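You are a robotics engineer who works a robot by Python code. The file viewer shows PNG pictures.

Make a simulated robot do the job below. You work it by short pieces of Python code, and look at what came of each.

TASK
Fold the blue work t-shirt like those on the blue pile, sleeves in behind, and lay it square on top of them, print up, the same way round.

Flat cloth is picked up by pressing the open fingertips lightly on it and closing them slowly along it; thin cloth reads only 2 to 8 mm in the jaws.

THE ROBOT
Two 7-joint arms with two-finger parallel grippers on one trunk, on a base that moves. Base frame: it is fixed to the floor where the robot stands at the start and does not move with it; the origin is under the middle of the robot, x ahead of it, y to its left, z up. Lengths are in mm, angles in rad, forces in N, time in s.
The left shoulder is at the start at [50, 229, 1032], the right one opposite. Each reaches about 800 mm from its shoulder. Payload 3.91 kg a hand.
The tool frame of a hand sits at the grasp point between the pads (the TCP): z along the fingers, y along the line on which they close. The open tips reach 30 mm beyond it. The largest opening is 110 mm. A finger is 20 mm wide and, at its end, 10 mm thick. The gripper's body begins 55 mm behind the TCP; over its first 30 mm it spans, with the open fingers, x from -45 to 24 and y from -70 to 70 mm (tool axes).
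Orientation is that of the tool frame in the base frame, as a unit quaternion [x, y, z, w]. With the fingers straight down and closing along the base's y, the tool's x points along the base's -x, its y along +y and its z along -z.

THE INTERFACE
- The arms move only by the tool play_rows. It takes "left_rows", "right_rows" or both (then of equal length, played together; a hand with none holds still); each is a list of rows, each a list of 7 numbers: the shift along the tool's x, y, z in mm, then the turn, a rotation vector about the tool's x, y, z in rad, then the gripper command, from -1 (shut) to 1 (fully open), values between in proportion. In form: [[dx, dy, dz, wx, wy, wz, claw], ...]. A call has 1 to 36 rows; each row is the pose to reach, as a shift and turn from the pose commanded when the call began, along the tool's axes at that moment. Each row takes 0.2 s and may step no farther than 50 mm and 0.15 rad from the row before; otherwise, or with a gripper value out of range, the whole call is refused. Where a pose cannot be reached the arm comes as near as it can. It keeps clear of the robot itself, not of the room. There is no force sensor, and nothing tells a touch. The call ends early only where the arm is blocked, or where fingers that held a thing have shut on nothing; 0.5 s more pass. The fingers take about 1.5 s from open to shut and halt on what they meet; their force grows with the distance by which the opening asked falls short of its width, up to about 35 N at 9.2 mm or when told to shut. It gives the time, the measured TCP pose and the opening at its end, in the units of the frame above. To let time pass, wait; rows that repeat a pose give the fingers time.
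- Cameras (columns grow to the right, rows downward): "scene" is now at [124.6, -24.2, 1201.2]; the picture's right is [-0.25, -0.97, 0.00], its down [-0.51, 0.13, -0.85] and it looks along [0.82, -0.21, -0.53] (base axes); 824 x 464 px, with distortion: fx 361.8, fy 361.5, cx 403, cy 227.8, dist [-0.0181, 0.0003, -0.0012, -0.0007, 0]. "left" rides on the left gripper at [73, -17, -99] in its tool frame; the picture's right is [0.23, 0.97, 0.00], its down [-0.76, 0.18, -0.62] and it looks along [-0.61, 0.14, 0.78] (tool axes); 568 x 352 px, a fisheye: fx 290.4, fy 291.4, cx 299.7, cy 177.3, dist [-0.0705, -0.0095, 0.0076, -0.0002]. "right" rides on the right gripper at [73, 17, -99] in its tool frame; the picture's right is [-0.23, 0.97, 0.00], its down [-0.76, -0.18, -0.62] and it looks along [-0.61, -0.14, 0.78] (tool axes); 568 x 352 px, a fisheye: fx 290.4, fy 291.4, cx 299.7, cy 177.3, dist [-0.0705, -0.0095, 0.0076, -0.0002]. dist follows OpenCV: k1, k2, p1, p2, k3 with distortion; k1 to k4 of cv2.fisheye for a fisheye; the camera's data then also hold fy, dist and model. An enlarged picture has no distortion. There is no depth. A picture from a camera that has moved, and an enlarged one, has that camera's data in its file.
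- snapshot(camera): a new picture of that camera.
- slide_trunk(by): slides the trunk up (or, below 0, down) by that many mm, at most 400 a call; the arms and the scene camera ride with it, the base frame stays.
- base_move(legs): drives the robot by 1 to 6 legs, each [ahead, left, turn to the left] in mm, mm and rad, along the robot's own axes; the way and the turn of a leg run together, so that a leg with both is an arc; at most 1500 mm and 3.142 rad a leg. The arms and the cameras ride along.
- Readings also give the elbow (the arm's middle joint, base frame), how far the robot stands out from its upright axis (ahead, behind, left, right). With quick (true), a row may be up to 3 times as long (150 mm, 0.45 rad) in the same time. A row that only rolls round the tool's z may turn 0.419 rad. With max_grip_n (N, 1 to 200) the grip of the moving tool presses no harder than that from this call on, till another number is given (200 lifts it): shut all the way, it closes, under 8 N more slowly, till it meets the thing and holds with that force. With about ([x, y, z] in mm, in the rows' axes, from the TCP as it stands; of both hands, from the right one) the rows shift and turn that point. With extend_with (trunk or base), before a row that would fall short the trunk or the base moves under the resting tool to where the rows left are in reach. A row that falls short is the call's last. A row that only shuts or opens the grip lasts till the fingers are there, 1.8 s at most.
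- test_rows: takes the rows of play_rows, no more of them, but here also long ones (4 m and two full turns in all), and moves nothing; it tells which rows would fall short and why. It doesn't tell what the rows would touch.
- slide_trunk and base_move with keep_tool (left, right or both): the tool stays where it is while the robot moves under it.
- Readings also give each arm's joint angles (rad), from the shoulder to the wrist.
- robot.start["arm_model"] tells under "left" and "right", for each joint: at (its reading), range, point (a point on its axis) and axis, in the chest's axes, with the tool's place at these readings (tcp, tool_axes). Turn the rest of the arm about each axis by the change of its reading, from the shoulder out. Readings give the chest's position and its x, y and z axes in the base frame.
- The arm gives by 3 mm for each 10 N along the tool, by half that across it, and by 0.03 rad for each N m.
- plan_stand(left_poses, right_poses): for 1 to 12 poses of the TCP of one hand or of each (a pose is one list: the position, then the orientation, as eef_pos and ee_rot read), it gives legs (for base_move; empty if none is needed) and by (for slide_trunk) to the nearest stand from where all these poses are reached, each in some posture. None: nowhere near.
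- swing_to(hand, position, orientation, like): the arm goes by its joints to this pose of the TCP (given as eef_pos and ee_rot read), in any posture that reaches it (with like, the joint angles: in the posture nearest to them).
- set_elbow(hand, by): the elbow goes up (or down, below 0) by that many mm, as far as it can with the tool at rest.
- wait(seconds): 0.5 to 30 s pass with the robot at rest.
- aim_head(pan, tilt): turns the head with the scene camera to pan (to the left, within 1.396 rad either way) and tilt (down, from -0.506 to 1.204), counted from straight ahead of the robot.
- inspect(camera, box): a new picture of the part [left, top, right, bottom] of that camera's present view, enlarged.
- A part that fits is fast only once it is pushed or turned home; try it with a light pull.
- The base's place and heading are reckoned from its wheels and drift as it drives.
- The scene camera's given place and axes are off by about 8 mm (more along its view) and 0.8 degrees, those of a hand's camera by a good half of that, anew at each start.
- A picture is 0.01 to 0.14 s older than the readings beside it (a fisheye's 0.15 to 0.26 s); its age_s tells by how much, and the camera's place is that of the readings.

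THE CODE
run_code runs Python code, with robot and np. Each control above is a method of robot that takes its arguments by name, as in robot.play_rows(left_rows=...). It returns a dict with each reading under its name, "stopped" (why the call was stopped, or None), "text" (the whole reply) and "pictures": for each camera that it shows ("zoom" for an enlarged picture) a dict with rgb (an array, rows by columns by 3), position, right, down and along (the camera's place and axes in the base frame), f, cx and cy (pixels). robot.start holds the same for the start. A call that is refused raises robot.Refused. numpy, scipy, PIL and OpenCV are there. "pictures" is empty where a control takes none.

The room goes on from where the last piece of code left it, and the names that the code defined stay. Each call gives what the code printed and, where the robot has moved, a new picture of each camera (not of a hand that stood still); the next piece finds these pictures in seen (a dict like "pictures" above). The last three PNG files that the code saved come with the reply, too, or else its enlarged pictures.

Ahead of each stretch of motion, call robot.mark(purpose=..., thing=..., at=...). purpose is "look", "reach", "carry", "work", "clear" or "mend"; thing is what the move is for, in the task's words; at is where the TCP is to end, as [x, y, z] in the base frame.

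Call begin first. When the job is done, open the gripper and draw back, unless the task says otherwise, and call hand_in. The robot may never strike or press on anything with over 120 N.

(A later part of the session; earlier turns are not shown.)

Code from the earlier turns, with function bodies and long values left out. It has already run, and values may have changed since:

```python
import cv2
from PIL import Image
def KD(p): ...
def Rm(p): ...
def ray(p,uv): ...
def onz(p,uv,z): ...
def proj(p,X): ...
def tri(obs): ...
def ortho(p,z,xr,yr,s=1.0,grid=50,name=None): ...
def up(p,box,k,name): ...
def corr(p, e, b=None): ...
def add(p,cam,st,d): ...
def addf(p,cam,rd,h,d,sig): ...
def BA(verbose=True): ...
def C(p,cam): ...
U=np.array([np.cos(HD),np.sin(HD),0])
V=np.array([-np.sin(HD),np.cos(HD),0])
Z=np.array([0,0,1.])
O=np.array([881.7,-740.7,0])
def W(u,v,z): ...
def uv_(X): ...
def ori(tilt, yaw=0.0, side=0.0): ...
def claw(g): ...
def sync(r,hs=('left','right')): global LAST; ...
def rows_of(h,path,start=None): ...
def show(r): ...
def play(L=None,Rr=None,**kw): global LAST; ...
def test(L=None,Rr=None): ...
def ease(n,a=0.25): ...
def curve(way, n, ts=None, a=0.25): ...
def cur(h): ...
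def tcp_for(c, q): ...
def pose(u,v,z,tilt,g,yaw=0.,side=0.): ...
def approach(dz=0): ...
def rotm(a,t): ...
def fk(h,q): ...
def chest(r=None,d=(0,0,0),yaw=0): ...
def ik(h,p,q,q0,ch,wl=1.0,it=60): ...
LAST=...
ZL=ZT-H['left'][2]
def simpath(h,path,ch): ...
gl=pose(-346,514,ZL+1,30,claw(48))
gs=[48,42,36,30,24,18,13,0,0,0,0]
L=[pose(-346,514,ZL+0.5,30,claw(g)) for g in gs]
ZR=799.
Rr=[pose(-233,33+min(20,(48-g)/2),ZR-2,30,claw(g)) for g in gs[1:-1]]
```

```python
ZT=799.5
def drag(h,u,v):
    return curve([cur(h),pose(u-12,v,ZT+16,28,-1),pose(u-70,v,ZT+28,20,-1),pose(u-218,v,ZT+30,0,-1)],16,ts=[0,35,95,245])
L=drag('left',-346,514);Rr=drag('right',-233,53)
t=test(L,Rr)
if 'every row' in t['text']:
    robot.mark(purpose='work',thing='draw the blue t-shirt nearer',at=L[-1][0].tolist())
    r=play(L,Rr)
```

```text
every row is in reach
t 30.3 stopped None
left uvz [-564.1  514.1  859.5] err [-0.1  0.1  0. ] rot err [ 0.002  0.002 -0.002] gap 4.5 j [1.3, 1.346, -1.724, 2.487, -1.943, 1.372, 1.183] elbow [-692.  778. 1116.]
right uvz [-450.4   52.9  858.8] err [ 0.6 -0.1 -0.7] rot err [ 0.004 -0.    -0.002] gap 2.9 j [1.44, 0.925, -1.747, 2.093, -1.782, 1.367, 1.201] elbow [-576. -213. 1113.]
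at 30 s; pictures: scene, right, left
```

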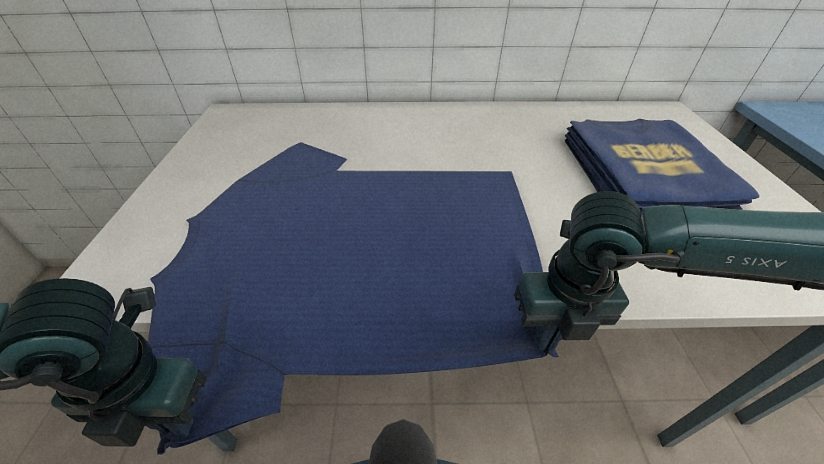

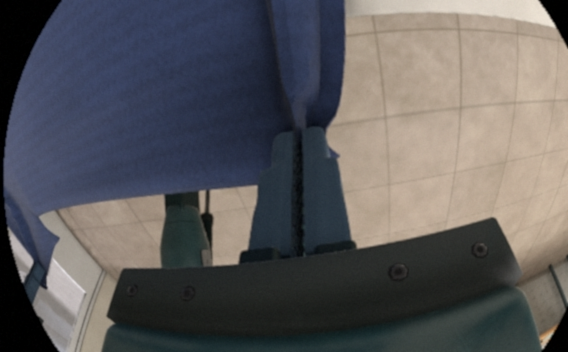

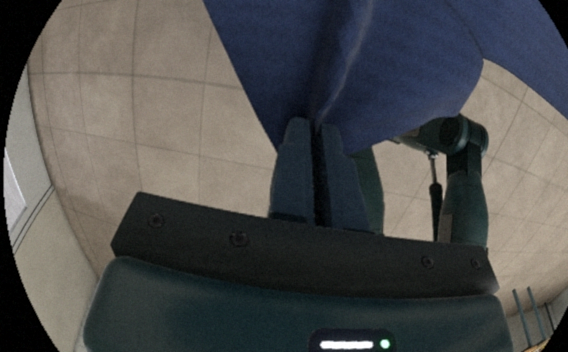

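```python
S4=dict(seen);R4=r
def bright(im,g=0.55): return (255*(im/255.)**g).astype(np.uint8)
pl=dict(S4['left']);pl['rgb']=bright(pl['rgb']);up(pl,(330,80,540,270),5,'a.png')
pl=dict(S4['right']);pl['rgb']=bright(pl['rgb']);up(pl,(110,160,290,290),5,'b.png')
def orthoUV(p,z,ur,vr,s=1.0,grid=50,name=None,g=0.8):
    us=np.arange(ur[1],ur[0],-1/s);vs=np.arange(vr[1],vr[0],-1/s)
    Vv,Uu=np.meshgrid(vs,us);Pp=O+Uu.reshape(-1,1)*U+Vv.reshape(-1,1)*V+z*Z
    q=proj(p,Pp).astype(np.float32)
    im=bright(cv2.remap(np.ascontiguousarray(p['rgb']),q[:,0].reshape(Uu.shape),q[:,1].reshape(Uu.shape),cv2.INTER_CUBIC),g)
    ov=im.copy();xs=range(int(np.ceil(ur[0]/grid))*grid,int(ur[1]),grid);ys=range(int(np.ceil(vr[0]/grid))*grid,int(vr[1]),grid)
    for x in xs: v=int(round((ur[1]-x)*s));cv2.line(ov,(0,v),(im.shape[1],v),(255,255,0),1)
    for y in ys: u=int(round((vr[1]-y)*s));cv2.line(ov,(u,0),(u,im.shape[0]),(255,255,0),1)
    im=cv2.addWeighted(ov,.25,im,.75,0)
    for x in xs: v=int(round((ur[1]-x)*s));cv2.putText(im,str(x),(2,v),0,.4,(255,0,0),1)
    for y in ys: u=int(round((vr[1]-y)*s));cv2.putText(im,str(y),(u-12,10),0,.4,(255,0,0),1)
    if name: Image.fromarray(im).save(name)
    return im
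a=orthoUV(C(S4['scene'],'scene'),ZT+2,(-600,400),(-550,880),s=1,name='o.png')
print(r['stands out'],r['chest position'],r['robot x, y, heading'])
```

```text
[470.0, 300.0, 590.0, 530.0] [72.4, -440.4, 1142.5] [69.1, -438.5, -0.06]
at 30 s; pictures: a.png, b.png, o.png
```

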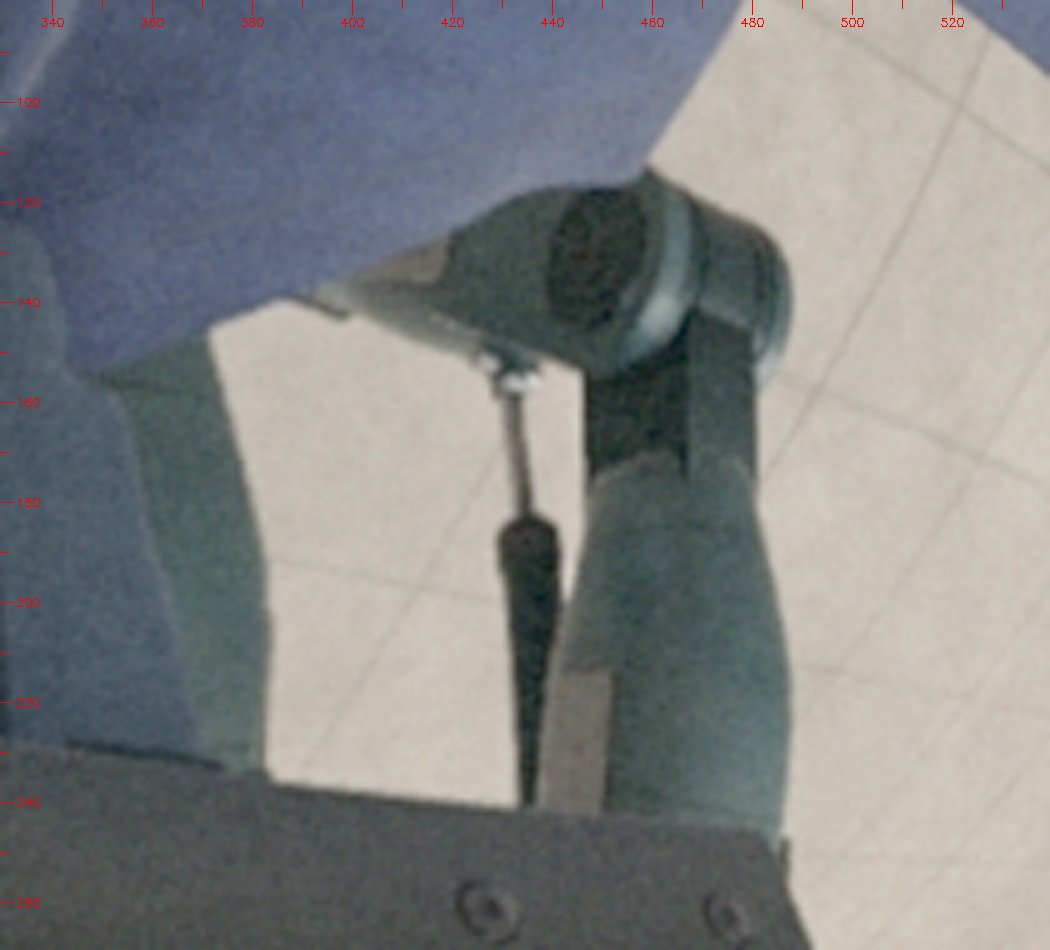

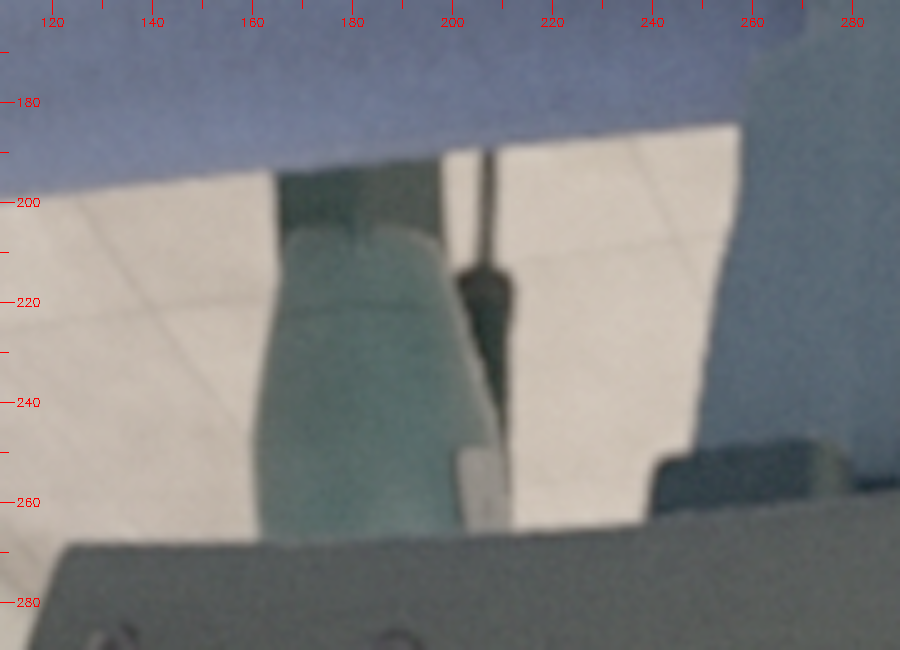

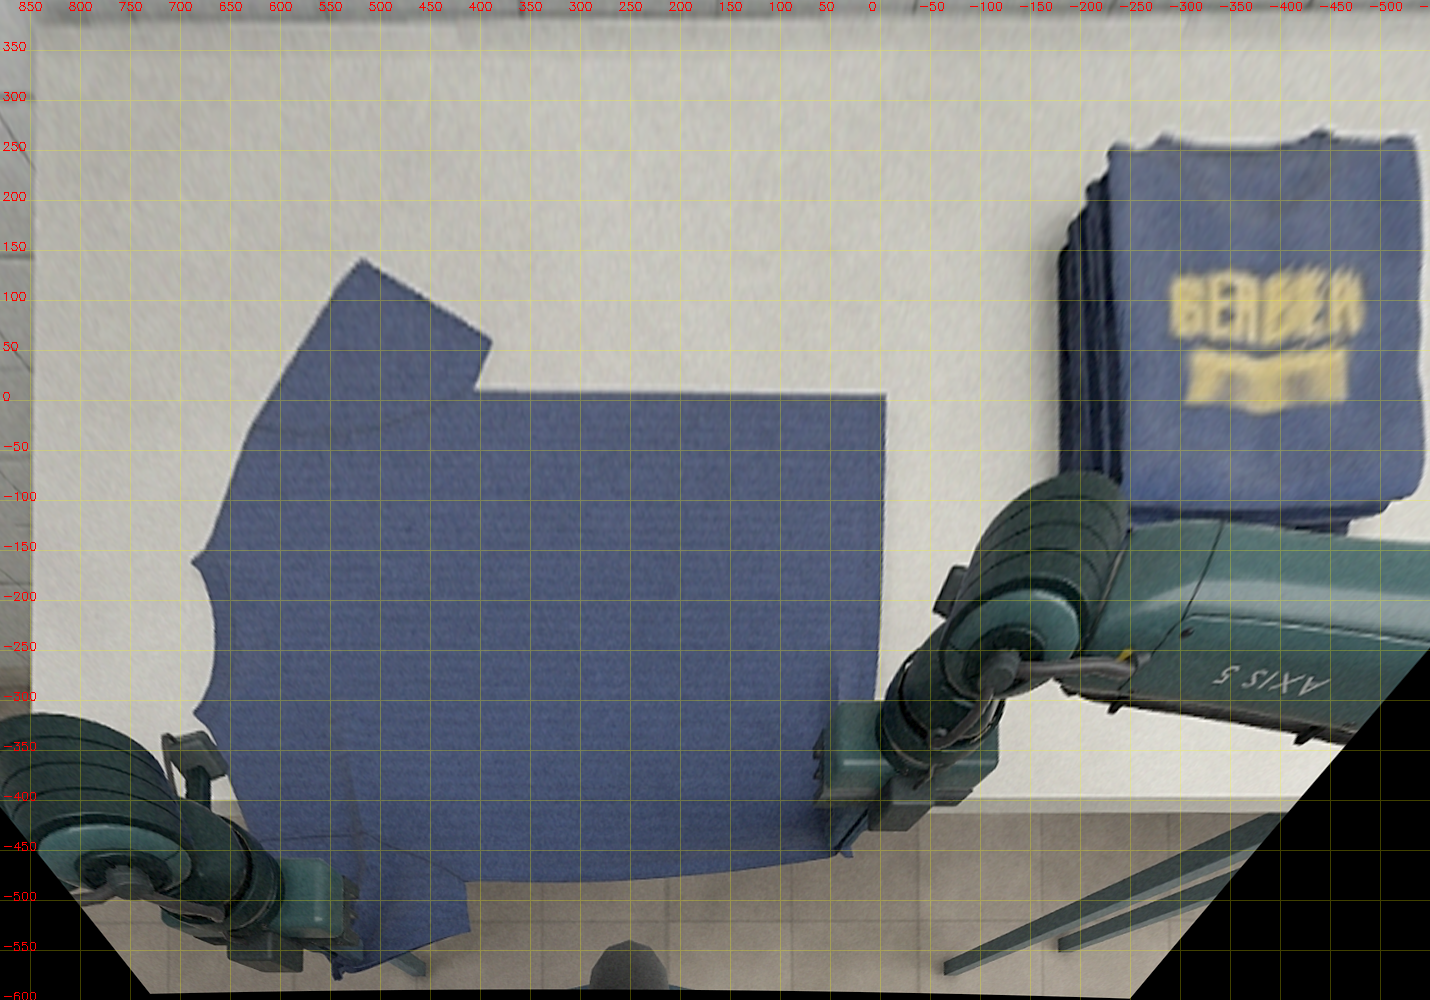

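```python
def rel(X,r=None):
    r=r or LAST;c=np.array(r['chest position'])*[1,1,0];A=np.array(r['chest axes']);return ((np.array(X)-c)@A.T)
l4=C(S4['left'],'left');r4=C(S4['right'],'right')
X,e=tri([(l4,(435.5,184)),(r4,(206.5,214))]);print('spring top',rel(X).round(0),e)
def ony(p,uv,y):
    o=rel(p['position']);d=ray(p,uv)@np.array(LAST['chest axes']).T;t=(y-o[1])/d[:,1];return (o+d*t[:,None]).round(0)
print('knee hub',[ony(l4,[(449,131)],y).tolist() for y in(50,70,90)])
print('knee front',ony(l4,[(487,135)],-50), 'thigh front L',ony(l4,[(481,170),(488,220),(486,246)],-35))
print('thigh front R',ony(r4,[(165,200),(160,245),(162,266)],35))
print('base',ony(l4,[(372,146),(383,200),(383,235)],0))
sc=C(S4['scene'],'scene')
print('chest bump',ony(sc,[(400,420)],0), ray(sc,[(403,420)]), rel(sc['position']))
print(uv_(onz(sc,[(512,171.5),(338,170),(347,159),(301,142),(187.5,219.5),(150,278.5),(60,280),(700,318),(300,322)],ZT+2)).round(0))
```

```text
spring top [137.  19. 633.] [array([ 0.4, -9.6]), array([2.6, 8.4])]
knee hub [[[221.0, 50.0, 651.0]], [[230.0, 70.0, 677.0]], [[240.0, 90.0, 704.0]]]
knee front [[227. -50. 621.]] thigh front L [[184. -35. 664.]
 [148. -35. 736.]
 [124. -35. 765.]]
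thigh front R [[237.  35. 679.]
 [212.  35. 742.]
 [195.  35. 765.]]
base [[-21.   0. 301.]
 [-50.   0. 488.]
 [-86.   0. 564.]]
chest bump [[ 148.    0. 1216.]] [[ 0.31210876 -0.01822692 -0.94987152]] [ 1.23318145e+02 -6.33161523e-01  1.29192517e+03]
[[   3.   -7.  802.]
 [  11.  403.  802.]
 [  58.  387.  802.]
 [ 140.  516.  802.]
 [-162.  686.  802.]
 [-313.  687.  802.]
 [-317.  844.  802.]
 [-397. -217.  802.]
 [-399.  410.  802.]]
at 30 s; pictures: none, as the robot has not moved
```

```python
print(rel(l4['position']),rel(r4['position']))
for y in(-20,0,20):
    print(y,'L',ony(l4,[(465,135),(463.5,160),(464,173),(463.5,215),(462,243)],y).tolist())
    print(y,'R',ony(r4,[(181.5,194),(182,206),(185,249),(187,266)],y).tolist())
for p,a,b in((l4,(446.5,165),(481,165)),(l4,(439,220),(488,220)),(r4,(165,198),(198,198)),(r4,(160,250),(210,250))):
    d=ray(p,[a,b]);print(np.arccos(d[0]@d[1]))
def plane(p,a,b):
    d=ray(p,[a,b]);n=np.cross(d[0],d[1]);return n/np.linalg.norm(n)
n1=plane(l4,(463.5,160),(463,240));n2=plane(r4,(181.5,196),(186.5,262))
for uv in[(465,135),(464,173),(463.5,215),(462,243)]:
    d=ray(l4,[uv])[0];t=(r4['position']-l4['position'])@n2/(d@n2);print(rel(l4['position']+t*d).round(0),t)
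zl=robot.inspect(camera='left',box=[360,90,530,260]);zr=robot.inspect(camera='right',box=[130,170,250,280])
```

```text
[336.58487211 284.67645739 962.68707837] [ 451.29650184 -216.47905173  952.43870971]
-20 L [[206.0, -20.0, 604.0], [175.0, -20.0, 631.0], [161.0, -20.0, 648.0], [120.0, -20.0, 700.0], [94.0, -20.0, 735.0]]
-20 R [[263.0, -20.0, 706.0], [254.0, -20.0, 718.0], [222.0, -20.0, 760.0], [209.0, -20.0, 776.0]]
0 L [[215.0, 0.0, 627.0], [185.0, 0.0, 653.0], [173.0, 0.0, 669.0], [134.0, 0.0, 718.0], [110.0, 0.0, 750.0]]
0 R [[244.0, 0.0, 681.0], [234.0, 0.0, 694.0], [199.0, 0.0, 740.0], [184.0, 0.0, 758.0]]
20 L [[223.0, 20.0, 651.0], [196.0, 20.0, 674.0], [184.0, 20.0, 689.0], [149.0, 20.0, 735.0], [126.0, 20.0, 764.0]]
20 R [[225.0, 20.0, 656.0], [214.0, 20.0, 670.0], [175.0, 20.0, 721.0], [159.0, 20.0, 740.0]]
0.1283812682519704
0.18224439482756097
0.11801590670476854
0.17778321197245534
[224.  22. 653.] 421.6554106160249
[187.  24. 694.] 402.87813281972467
[152.  25. 739.] 389.72219688928504
[130.  24. 768.] 385.36072346590305
at 31 s; pictures: 037_zoom.png, 038_zoom.png
```

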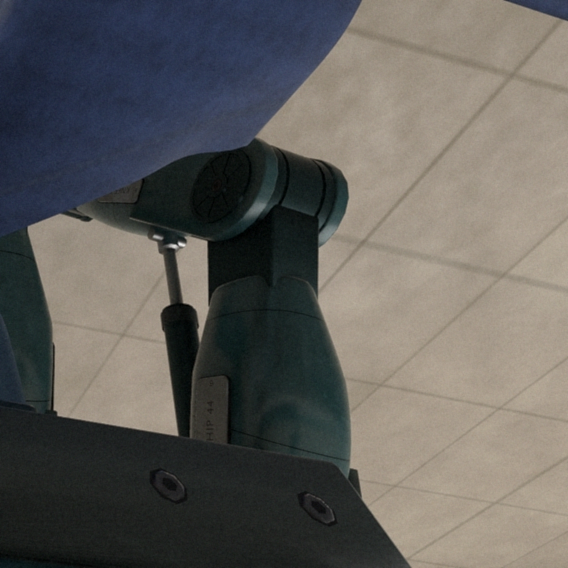

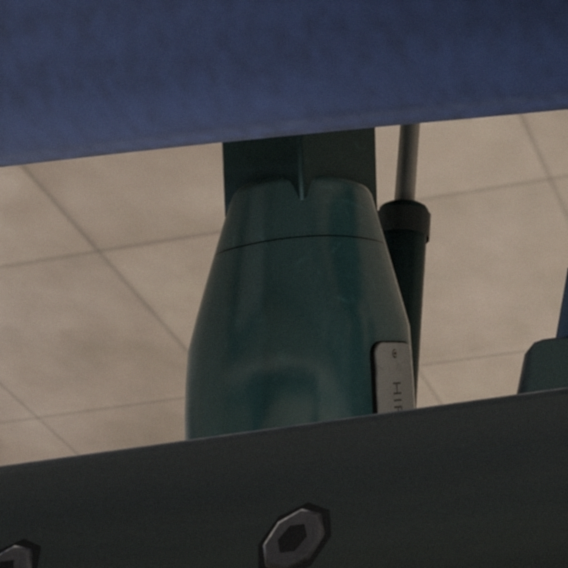

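```python
def tip(u,v,z,tilt,g,yaw=0.,side=0.):
    q=ori(tilt,yaw,side);return (W(u,v,z)-q.apply([0,0,30]),q,g)
UF=-372
def rise(h,v,L_,top):
    w=[cur(h)]
    for ph,rr,tl in((35,.97,-4),(62,.96,-11),(90,top/L_,-20)):
        a=np.radians(ph);w.append(tip(UF-rr*L_*np.cos(a),v,ZT+4+rr*L_*np.sin(a)+(10 if L_<100 and ph<60 else 0),tl,-1))
    return curve(w,13,ts=[0,26,53,81])
L=rise('left',514,190,176);Rr=rise('right',53,80,68)
t=test(L,Rr)
if 'every row' in t['text']:
    robot.mark(purpose='work',thing='fold the near side and sleeve in',at=L[-1][0].tolist())
    r=play(L,Rr)
```

```text
every row is in reach
t 33.7 stopped None
left uvz [-362.4  513.5 1007.8] err [-0.7 -0.5  0.1] rot err [-0.    -0.001  0.001] gap 4.5 j [1.749, 0.782, -1.703, 1.461, -1.223, 1.847, 0.705] elbow [-545.  684. 1182.]
right uvz [-362.2   53.6  899.6] err [-0.4  0.6 -0.1] rot err [-0.    -0.009  0.003] gap 2.9 j [1.506, 0.644, -1.677, 1.452, -1.36, 1.658, 0.803] elbow [-517. -147. 1124.]
at 34 s; pictures: scene, right, left
```

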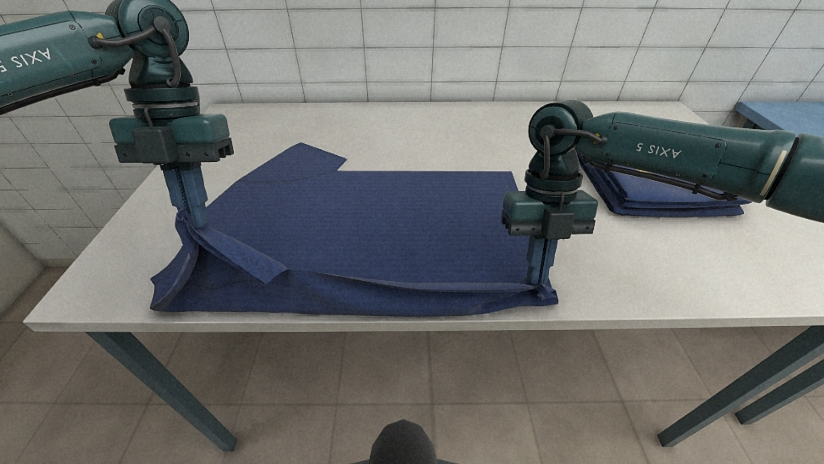

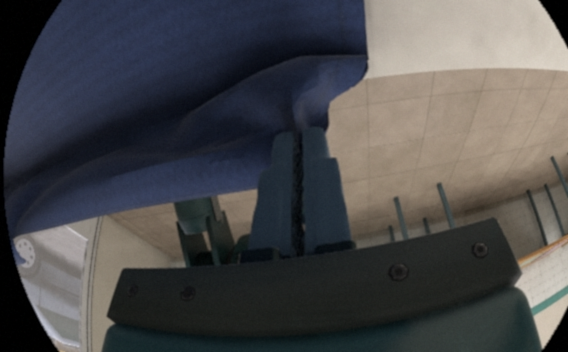

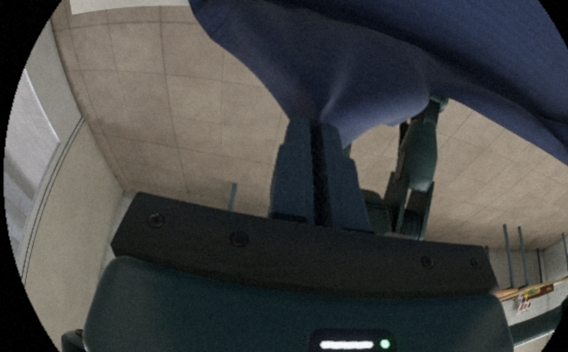

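```python
S5=dict(seen);R5=r
z=robot.inspect(camera='scene',box=[130,170,360,330]);z=robot.inspect(camera='scene',box=[360,215,590,330])
pl=dict(S5['left']);pl['rgb']=bright(pl['rgb']);up(pl,(330,80,480,260),4,'a.png')
l5=C(S5['left'],'left');r5=C(S5['right'],'right');sc=C(S5['scene'],'scene')
print(ony(l5,[(440,102),(424,160),(418,200),(412,236)],-140),ony(l5,[(375,192),(375,230)],0))
print(ony(r5,[(195,210),(200,260)],140))
print(uv_(onz(sc,[(150,309),(300,312),(400,315),(480,313),(557,303),(512,171.5),(338,170)],ZT+4)).round(0))
Image.fromarray(np.hstack([bright(robot.inspect(camera='scene',box=b)['pictures']['zoom']['rgb'],.7) for b in([130,170,360,330],)])).save('b.png')
Image.fromarray(np.hstack([bright(robot.inspect(camera='scene',box=b)['pictures']['zoom']['rgb'],.7) for b in([360,215,590,330],)])).save('c.png')
```

```text
[[ 185. -140.  518.]
 [  54. -140.  622.]
 [  -3. -140.  716.]
 [ -50. -140.  803.]] [[  9.   0. 723.]
 [ -0.   0. 821.]]
[[ 23. 140. 660.]
 [-18. 140. 776.]]
[[-376.  655.  804.]
 [-382.  413.  804.]
 [-388.  255.  804.]
 [-385.  129.  804.]
 [-367.    2.  804.]
 [   1.   -6.  804.]
 [   9.  402.  804.]]
at 34 s; pictures: a.png, b.png, c.png
```

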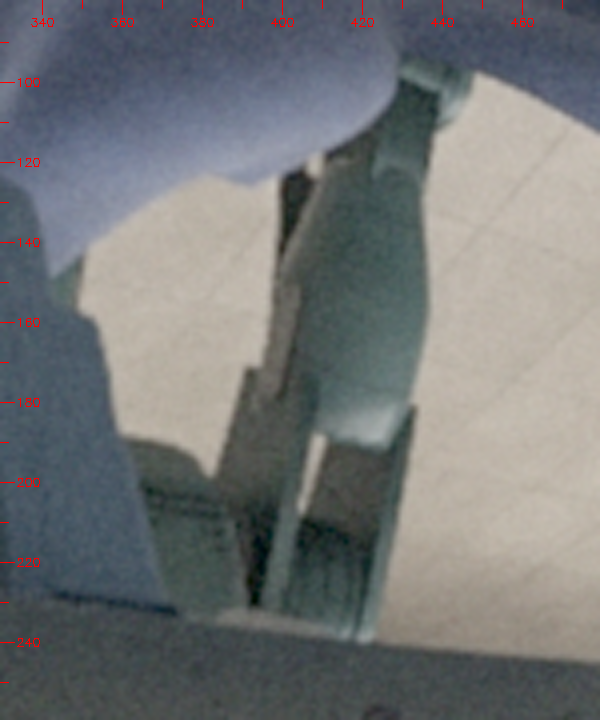

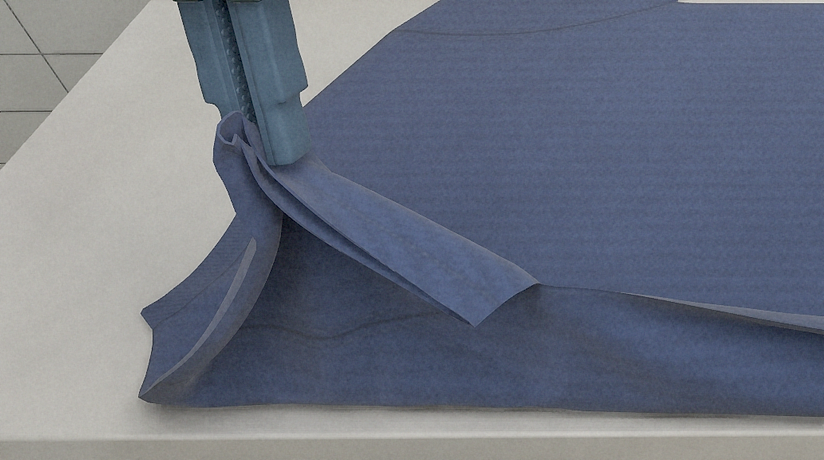

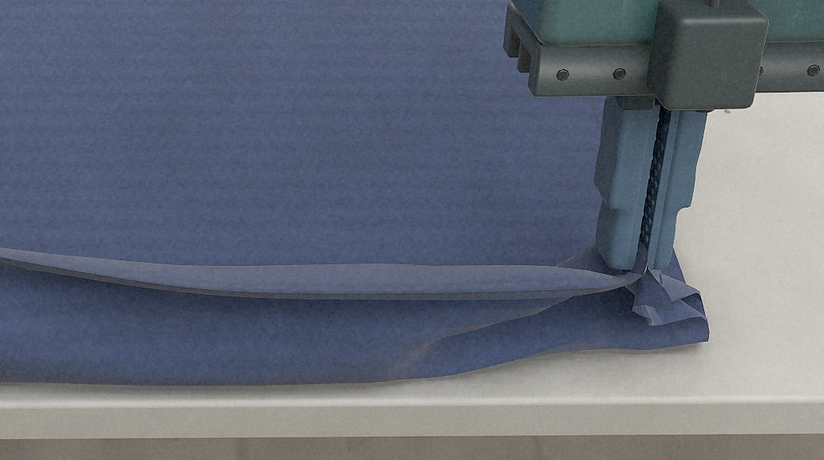

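```python
d=-205
L=[tip(-372+d,514,ZT+180,-20,-1),tip(-290+d,514,ZT+130,-30,-1),tip(-235+d,514,ZT+60,-36,-1),tip(-205+d,514,ZT+18,-40,-1),tip(-200+d,514,ZT+80,-10,-1),pose(115+d,505,ZT+50,40,0),pose(115+d,505,ZT,40,0),tip(-90+d,505,ZT+190,45,0),tip(-250+d,505,ZT+20,50,0)]
Rr=[tip(-372+d,53,ZT+72,-20,-1),tip(-345+d,53,ZT+55,-30,-1),tip(-330+d,53,ZT+35,-36,-1),tip(-320+d,53,ZT+15,-40,-1),tip(-300+d,53,ZT+80,-10,-1),pose(-5+d,30,ZT+50,20,0),pose(-5+d,30,ZT,20,0),tip(-90+d,50,ZT+80,40,0),tip(-140+d,50,ZT+20,50,0)]
t=test(L,Rr)
for o in simpath('left',L,chest()):print(o)
for o in simpath('right',Rr,chest()):print(o)
```

```text
left hand would fall short: row 9 (row 9: joint 5 at its end (1 is at the shoulder); short by 92.0 mm and 0.035 rad; another posture of the arm reaches the last pose; with extend_with the robot looks for a place from which the rows are in reach)
right hand would fall short: row 9 (row 9: joint 5 at its end (1 is at the shoulder); short by 24.0 mm and 0.052 rad; another posture of the arm reaches the last pose; with extend_with the robot looks for a place from which the rows are in reach)
([1.87, 1.25, -1.73, 2.32, -1.1, 1.76, 1.11], 0, 0.0, np.float64(0.19))
([1.78, 0.98, -1.9, 1.88, -1.11, 1.73, 0.87], 0, 0.0, np.float64(0.28))
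([1.6, 0.76, -1.96, 1.48, -1.12, 1.7, 0.66], 0, 0.0, np.float64(0.3))
([1.48, 0.6, -1.97, 1.16, -1.1, 1.74, 0.5], 0, 0.0, np.float64(0.27))
([1.65, 0.94, -1.83, 1.79, -1.43, 1.49, 0.82], 0, 0.0, np.float64(0.51))
([1.4, 0.49, -1.67, 0.92, -2.0, 0.73, 0.66], 0, 0.0, np.float64(0.87))
([1.3, 0.44, -1.65, 0.8, -2.03, 0.64, 0.63], 0, 0.0, np.float64(0.77))
([1.56, 1.12, -1.56, 2.15, -2.27, 1.2, 1.16], 0, 0.0, np.float64(0.37))
([0.78, 1.31, -1.64, 2.51, -2.86, 1.24, 1.65], 80, 0.46, np.float64(0.0))
([1.51, 1.01, -1.76, 2.31, -1.42, 1.51, 1.29], 0, 0.0, np.float64(0.2))
([1.49, 0.9, -1.81, 2.05, -1.28, 1.55, 1.11], 0, 0.0, np.float64(0.46))
([1.46, 0.82, -1.85, 1.87, -1.21, 1.57, 1.01], 0, 0.0, np.float64(0.44))
([1.41, 0.75, -1.88, 1.74, -1.18, 1.58, 0.93], 0, 0.0, np.float64(0.42))
([1.61, 0.96, -1.79, 2.19, -1.49, 1.47, 1.22], 0, 0.0, np.float64(0.32))
([1.47, 0.63, -1.68, 1.32, -1.86, 1.13, 0.77], 0, 0.0, np.float64(0.88))
([1.36, 0.6, -1.65, 1.26, -1.93, 1.06, 0.77], 0, 0.0, np.float64(0.91))
([1.36, 0.92, -1.65, 2.04, -2.48, 1.18, 1.34], 0, 0.0, np.float64(0.38))
([1.16, 0.96, -1.79, 2.18, -2.86, 1.2, 1.65], 29, 0.17, np.float64(0.0))
at 34 s; pictures: scene
```

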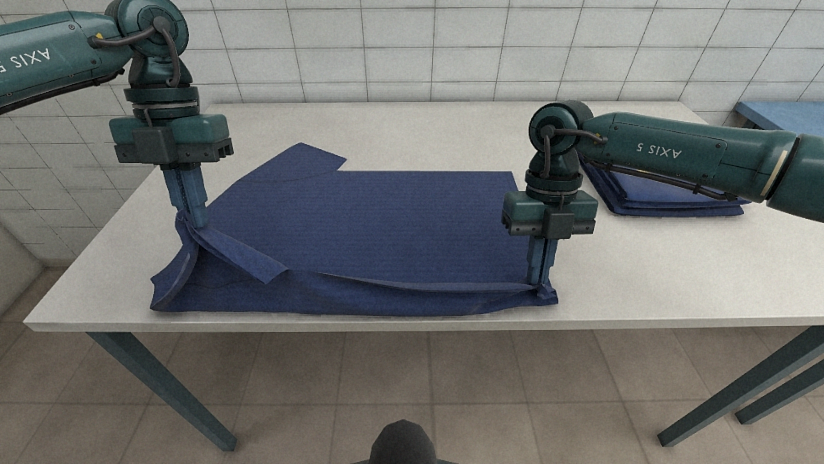

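```python
robot.mark(purpose='work',thing='fold the near side and sleeve in',at=tip(-235,514,ZT+25,-40,-1)[0].tolist())
r=robot.base_move(legs=[[195,0,0]],keep_tool='both');show(r);print(r['robot x, y, heading'],r['chest position'],r['stands out'])
sync(r)
```

```text
t 38.6 stopped None
left uvz [-357.1  515.4 1007.4] err [ 4.6  1.4 -0.3] rot err [ 0.004 -0.003  0.004] gap 4.5 j [1.815, 1.227, -1.672, 2.292, -1.119, 1.78, 1.105] elbow [-456.  767. 1170.]
right uvz [-355.6   54.4  898.9] err [ 6.1  1.4 -0.8] rot err [ 0.002 -0.003  0.001] gap 2.9 j [1.484, 0.997, -1.723, 2.276, -1.422, 1.529, 1.264] elbow [-391. -226. 1123.]
[271.1, -448.8, -0.059] [272.4, -451.2, 1142.3] [400.0, 300.0, 580.0, 540.0]
at 39 s; pictures: scene, right, left
```

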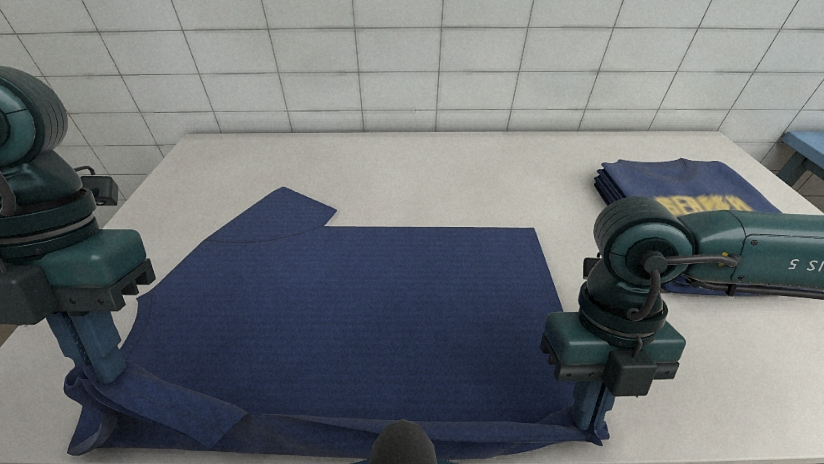

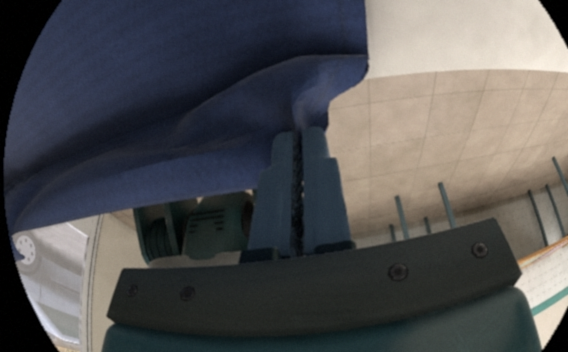

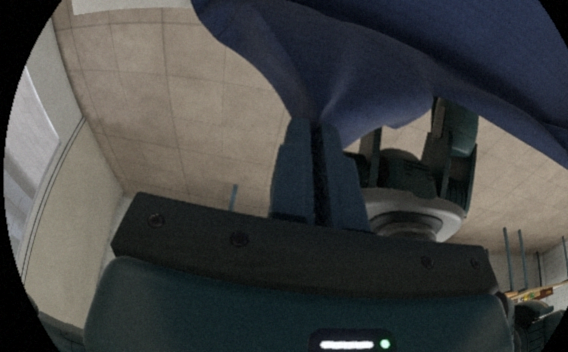

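```python
S6=dict(seen);sc=C(S6['scene'],'scene')
print(uv_(onz(sc,[(534.5,228),(325.5,225.5),(337,210),(283,187),(138,297),(184,134),(719,131),(67,452),(609,438)],ZT+2)).round(0))
sc4=C(S4['scene'],'scene');print(uv_(onz(sc4,[(212,104),(681,101)],ZT+2)).round(0))
for k in(S5,S6): print(uv_(onz(C(k['right'],'right'),[(420,71),(500,70),(362,20)],ZT)).round(0))
a=orthoUV(sc,ZT+2,(-450,200),(-100,800),s=1.4,name='o.png')
```

```text
[[  11.   -6.  802.]
 [  19.  405.  802.]
 [  66.  389.  802.]
 [ 145.  520.  802.]
 [-153.  689.  802.]
 [ 384.  848.  802.]
 [ 398. -627.  802.]
 [-380.  658.  802.]
 [-364.   -1.  802.]]
[[ 371.  840.  802.]
 [ 388. -632.  802.]]
[[-397.  -39.  800.]
 [-400. -122.  800.]
 [-348.    4.  800.]]
[[-391.  -38.  800.]
 [-393. -120.  800.]
 [-341.    5.  800.]]
at 39 s; pictures: o.png
```

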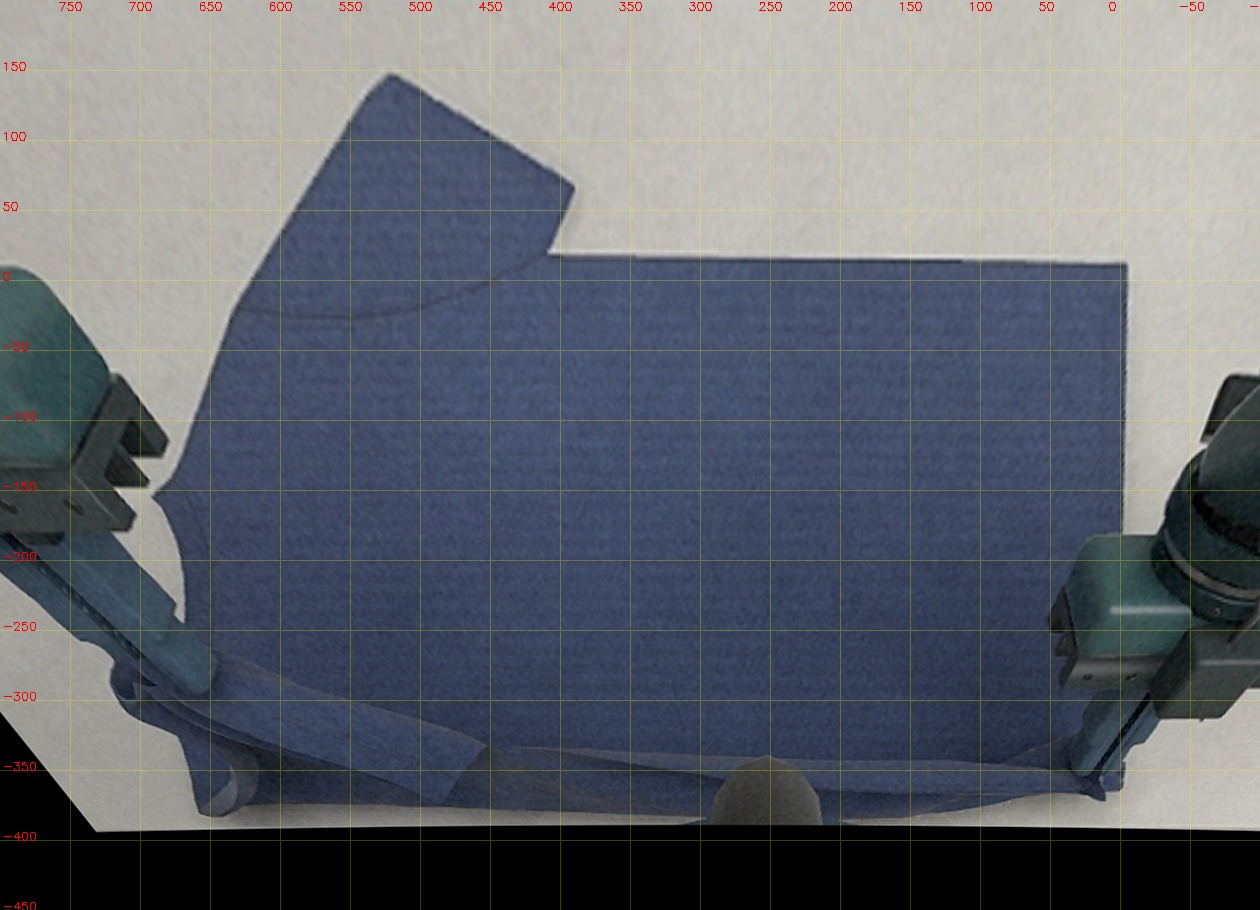

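```python
L=curve([cur('left'),tip(-295,516,ZT+138,-29,-1),tip(-245,516,ZT+75,-36,-1),tip(-218,516,ZT+24,-40,-1)],9,ts=[0,1,2,2.8])
Rr=curve([cur('right'),tip(-346,51,ZT+60,-29,-1),tip(-331,48,ZT+40,-36,-1),tip(-324,47,ZT+20,-40,-1)],9,ts=[0,1,2,2.8])
t=test(L,Rr)
if 'every row' in t['text']:
    r=play(L,Rr)
    p=robot.snapshot(camera='scene')['pictures']['scene']
    a=orthoUV(C(p,'scene'),ZT+5,(-450,200),(-100,800),s=1.4,name='o.png',g=.7)
```

```text
every row is in reach
t 41.4 stopped None
left uvz [-199.5  516.2  846.5] err [-0.8  0.2  0. ] rot err [-0.002  0.001  0.001] gap 4.5 j [1.424, 0.653, -1.831, 1.225, -1.189, 1.796, 0.557] elbow [-322.  654. 1100.]
right uvz [-304.9   46.8  843.4] err [-0.1 -0.2  0.9] rot err [ 0.    -0.004 -0.004] gap 2.9 j [1.344, 0.794, -1.765, 1.751, -1.223, 1.655, 0.942] elbow [-350. -184. 1087.]
at 41 s; pictures: scene, right, left, o.png
```

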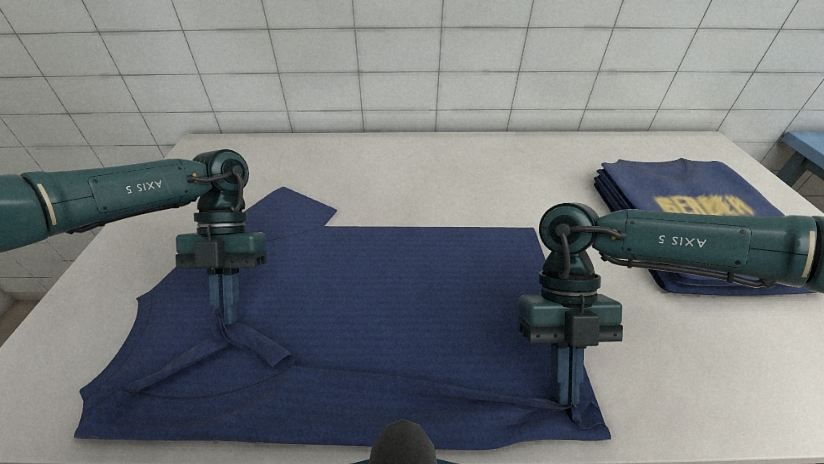

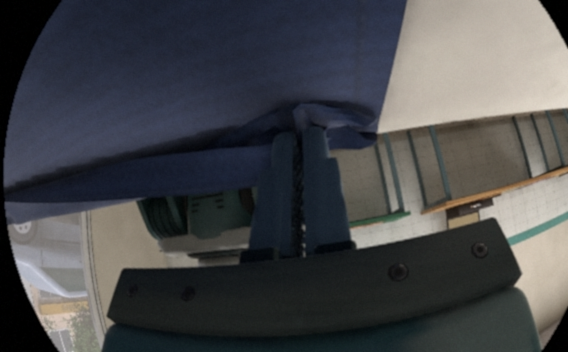

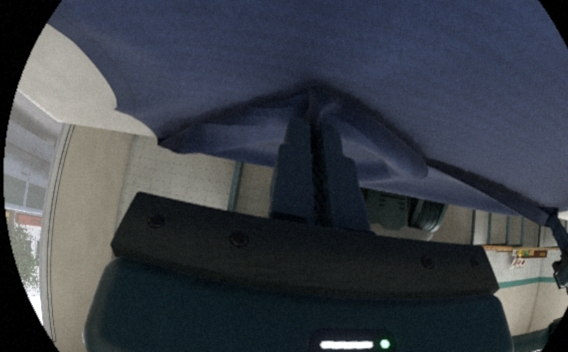

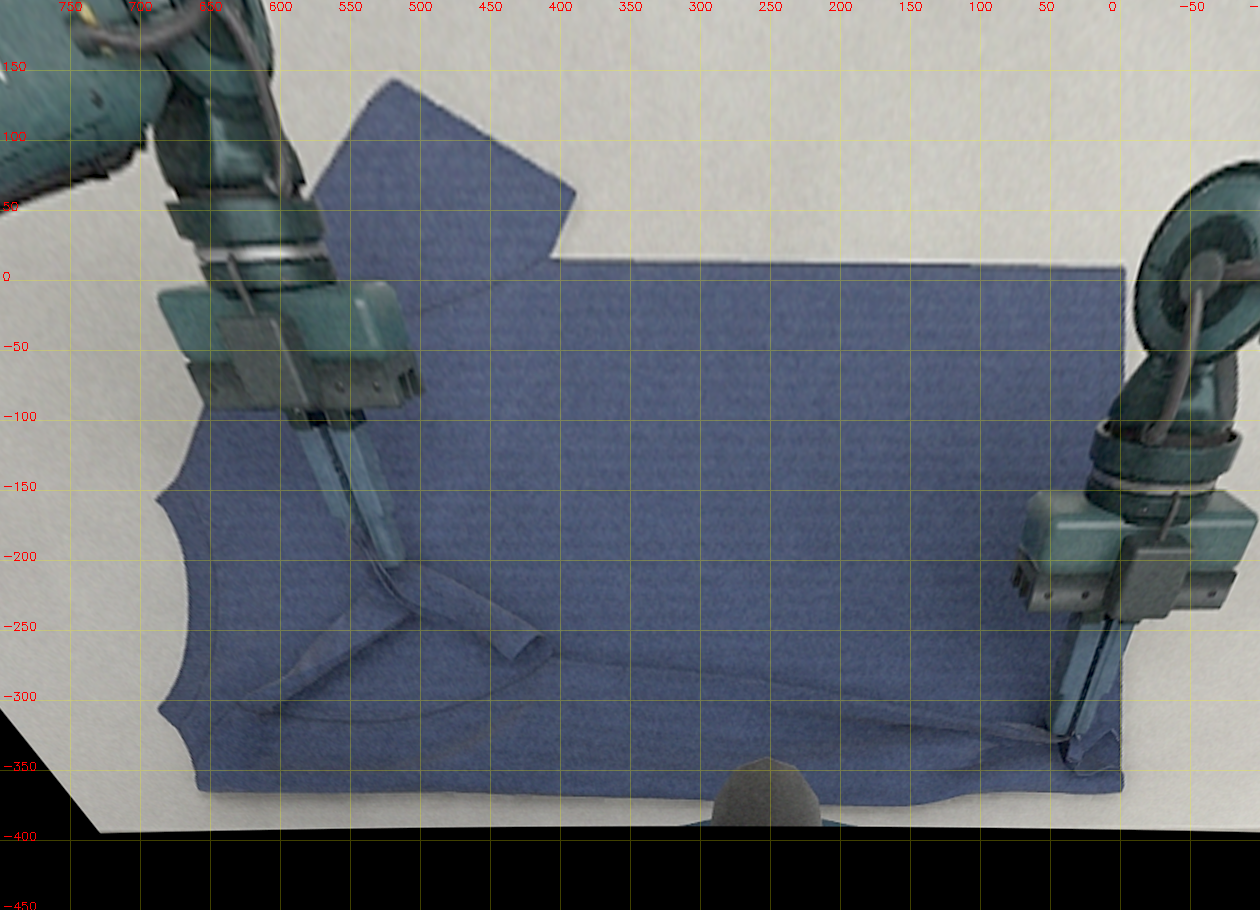

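```python
def zoom(box,name,g=.65,cam='scene'):
    p=robot.inspect(camera=cam,box=box)['pictures']['zoom'];Image.fromarray(bright(p['rgb'],g)).save(name);return p
zoom([70,290,330,450],'a.png');zoom([420,340,630,460],'b.png');zoom([180,60,420,220],'c.png',cam='right');
```

```text
at 42 s; pictures: a.png, b.png, c.png
```

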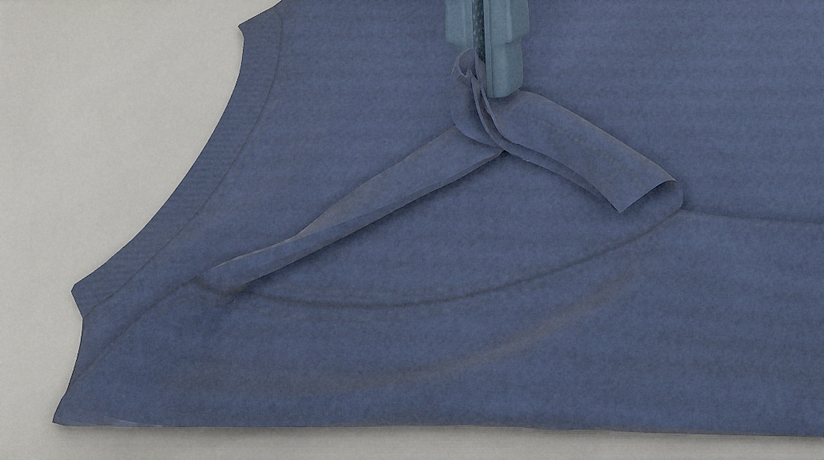

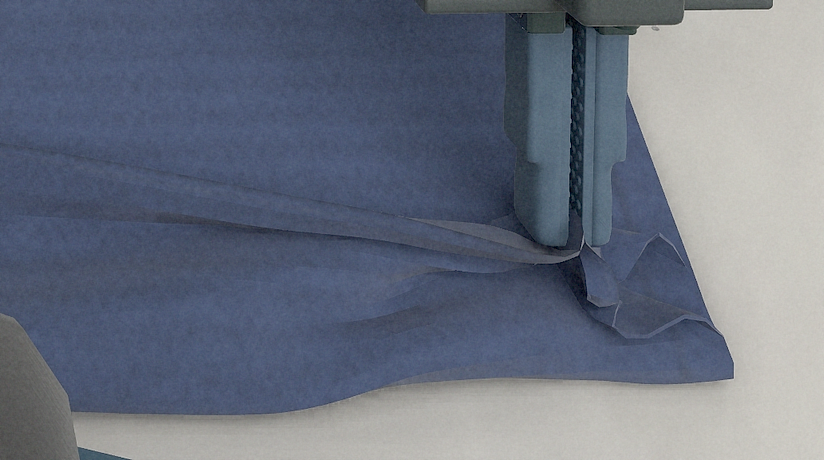

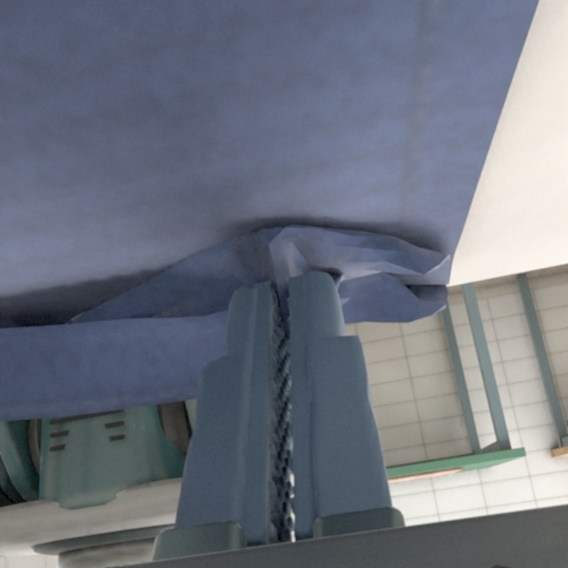

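```python
L=[tip(-214,516,ZT+23,-40,-1),tip(-212,516,ZT+22,-40,claw(25)),tip(-210,516,ZT+22,-40,claw(40)),tip(-206,516,ZT+24,-40,claw(48))]
Rr=[tip(-319,46,ZT+19,-40,-1),tip(-317,45,ZT+18,-40,claw(25)),tip(-315,44,ZT+18,-40,claw(40)),tip(-311,43,ZT+20,-40,claw(48))]
eL=pose(70,513,ZT+60,35,claw(48));eR=pose(-35,32,ZT+60,15,claw(48))
L+=curve([L[-1],tip(-165,516,ZT+55,-35,claw(48)),tip(-60,515,ZT+85,-3,claw(48)),eL],15,ts=[0,.7,2.5,4.5],a=.18)
Rr+=curve([Rr[-1],tip(-270,42,ZT+52,-35,claw(48)),tip(-160,37,ZT+80,-10,claw(48)),eR],15,ts=[0,.7,2.5,4.5],a=.18)
t=test(L,Rr)
if 'every row' in t['text']:
    robot.mark(purpose='clear',thing='near side of the blue t-shirt',at=L[7][0].tolist())
    r=play(L[:8],Rr[:8])
    robot.mark(purpose='reach',thing='far sleeve and hem corner of the blue t-shirt',at=eL[0].tolist())
    r=play(L[8:],Rr[8:])
    p=robot.snapshot(camera='scene')['pictures']['scene']
    a=orthoUV(C(p,'scene'),ZT+5,(-450,200),(-100,800),s=1.4,name='o.png',g=.7)
```

```text
every row is in reach
t 44.0 stopped None
left uvz [-132.   515.9  888.7] err [-0.1  0.   0.6] rot err [-0.004  0.002 -0.001] gap 47.7 j [1.515, 0.574, -1.787, 1.061, -1.251, 1.792, 0.478] elbow [-306.  634. 1123.]
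right uvz [-236.2   41.1  885.2] err [-0.4 -0.2  0.5] rot err [0.003 0.004 0.001] gap 48.2 j [1.449, 0.759, -1.696, 1.632, -1.257, 1.712, 0.876] elbow [-339. -175. 1111.]
t 46.9 stopped None
left uvz [ 60.  513.2 889.6] err [-0.1  0.2  0.4] rot err [-0.003 -0.001 -0.004] gap 47.7 j [1.499, 0.604, -1.78, 1.129, -1.92, 0.812, 0.724] elbow [-311.  642. 1119.]
right uvz [-34.8  32.5 891.4] err [-0.7  0.5  0.6] rot err [-0.    -0.001 -0.001] gap 48.2 j [1.506, 0.656, -1.686, 1.377, -1.775, 1.218, 0.777] elbow [-318. -150. 1123.]
at 47 s; pictures: scene, right, left, o.png
```

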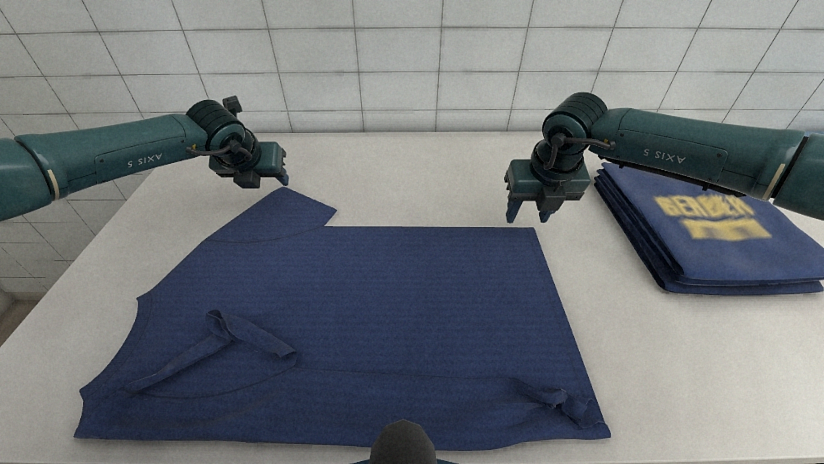

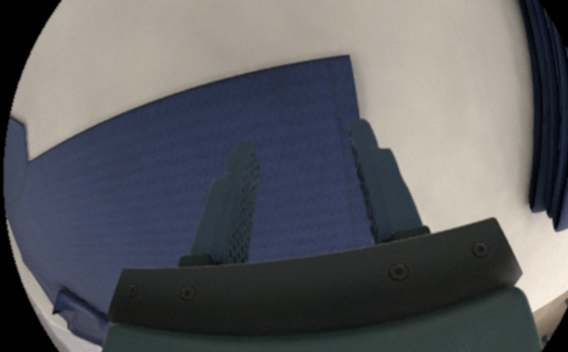

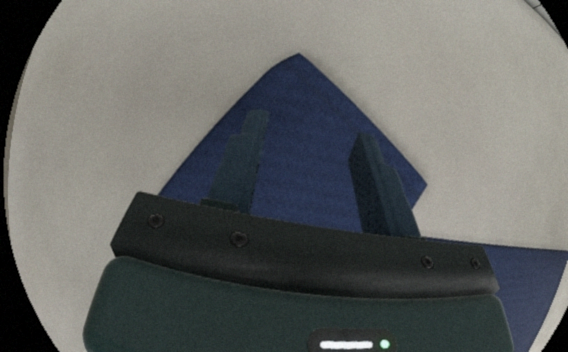

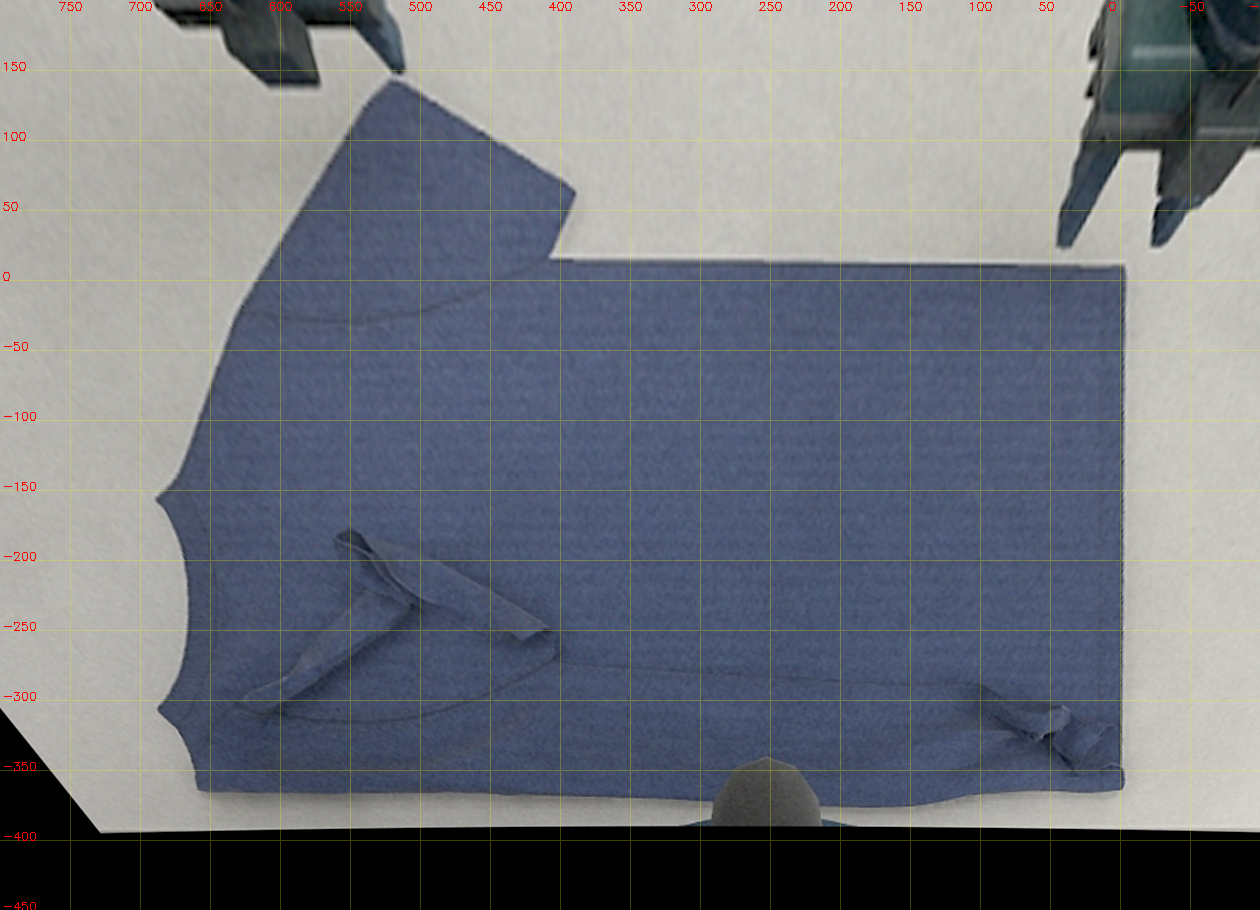

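```python
S7=dict(seen)
zoom([100,290,330,420],'a.png');zoom([480,360,630,445],'b.png')
print('L',uv_(onz(C(S7['left'],'left'),[(299,53),(428,184),(412,209),(272,70),(160,194)],ZT+2)).round(0))
print('R',uv_(onz(C(S7['right'],'right'),[(349.5,55),(358,115),(200,79),(29,161)],ZT+2)).round(0))
```

```text
L [[149. 523. 802.]
 [ 67. 392. 802.]
 [ 43. 404. 802.]
 [130. 541. 802.]
 [ 21. 611. 802.]]
R [[ 12.  -6. 802.]
 [-31.  -5. 802.]
 [ 20. 102. 802.]
 [ 22. 410. 802.]]
at 47 s; pictures: a.png, b.png
```

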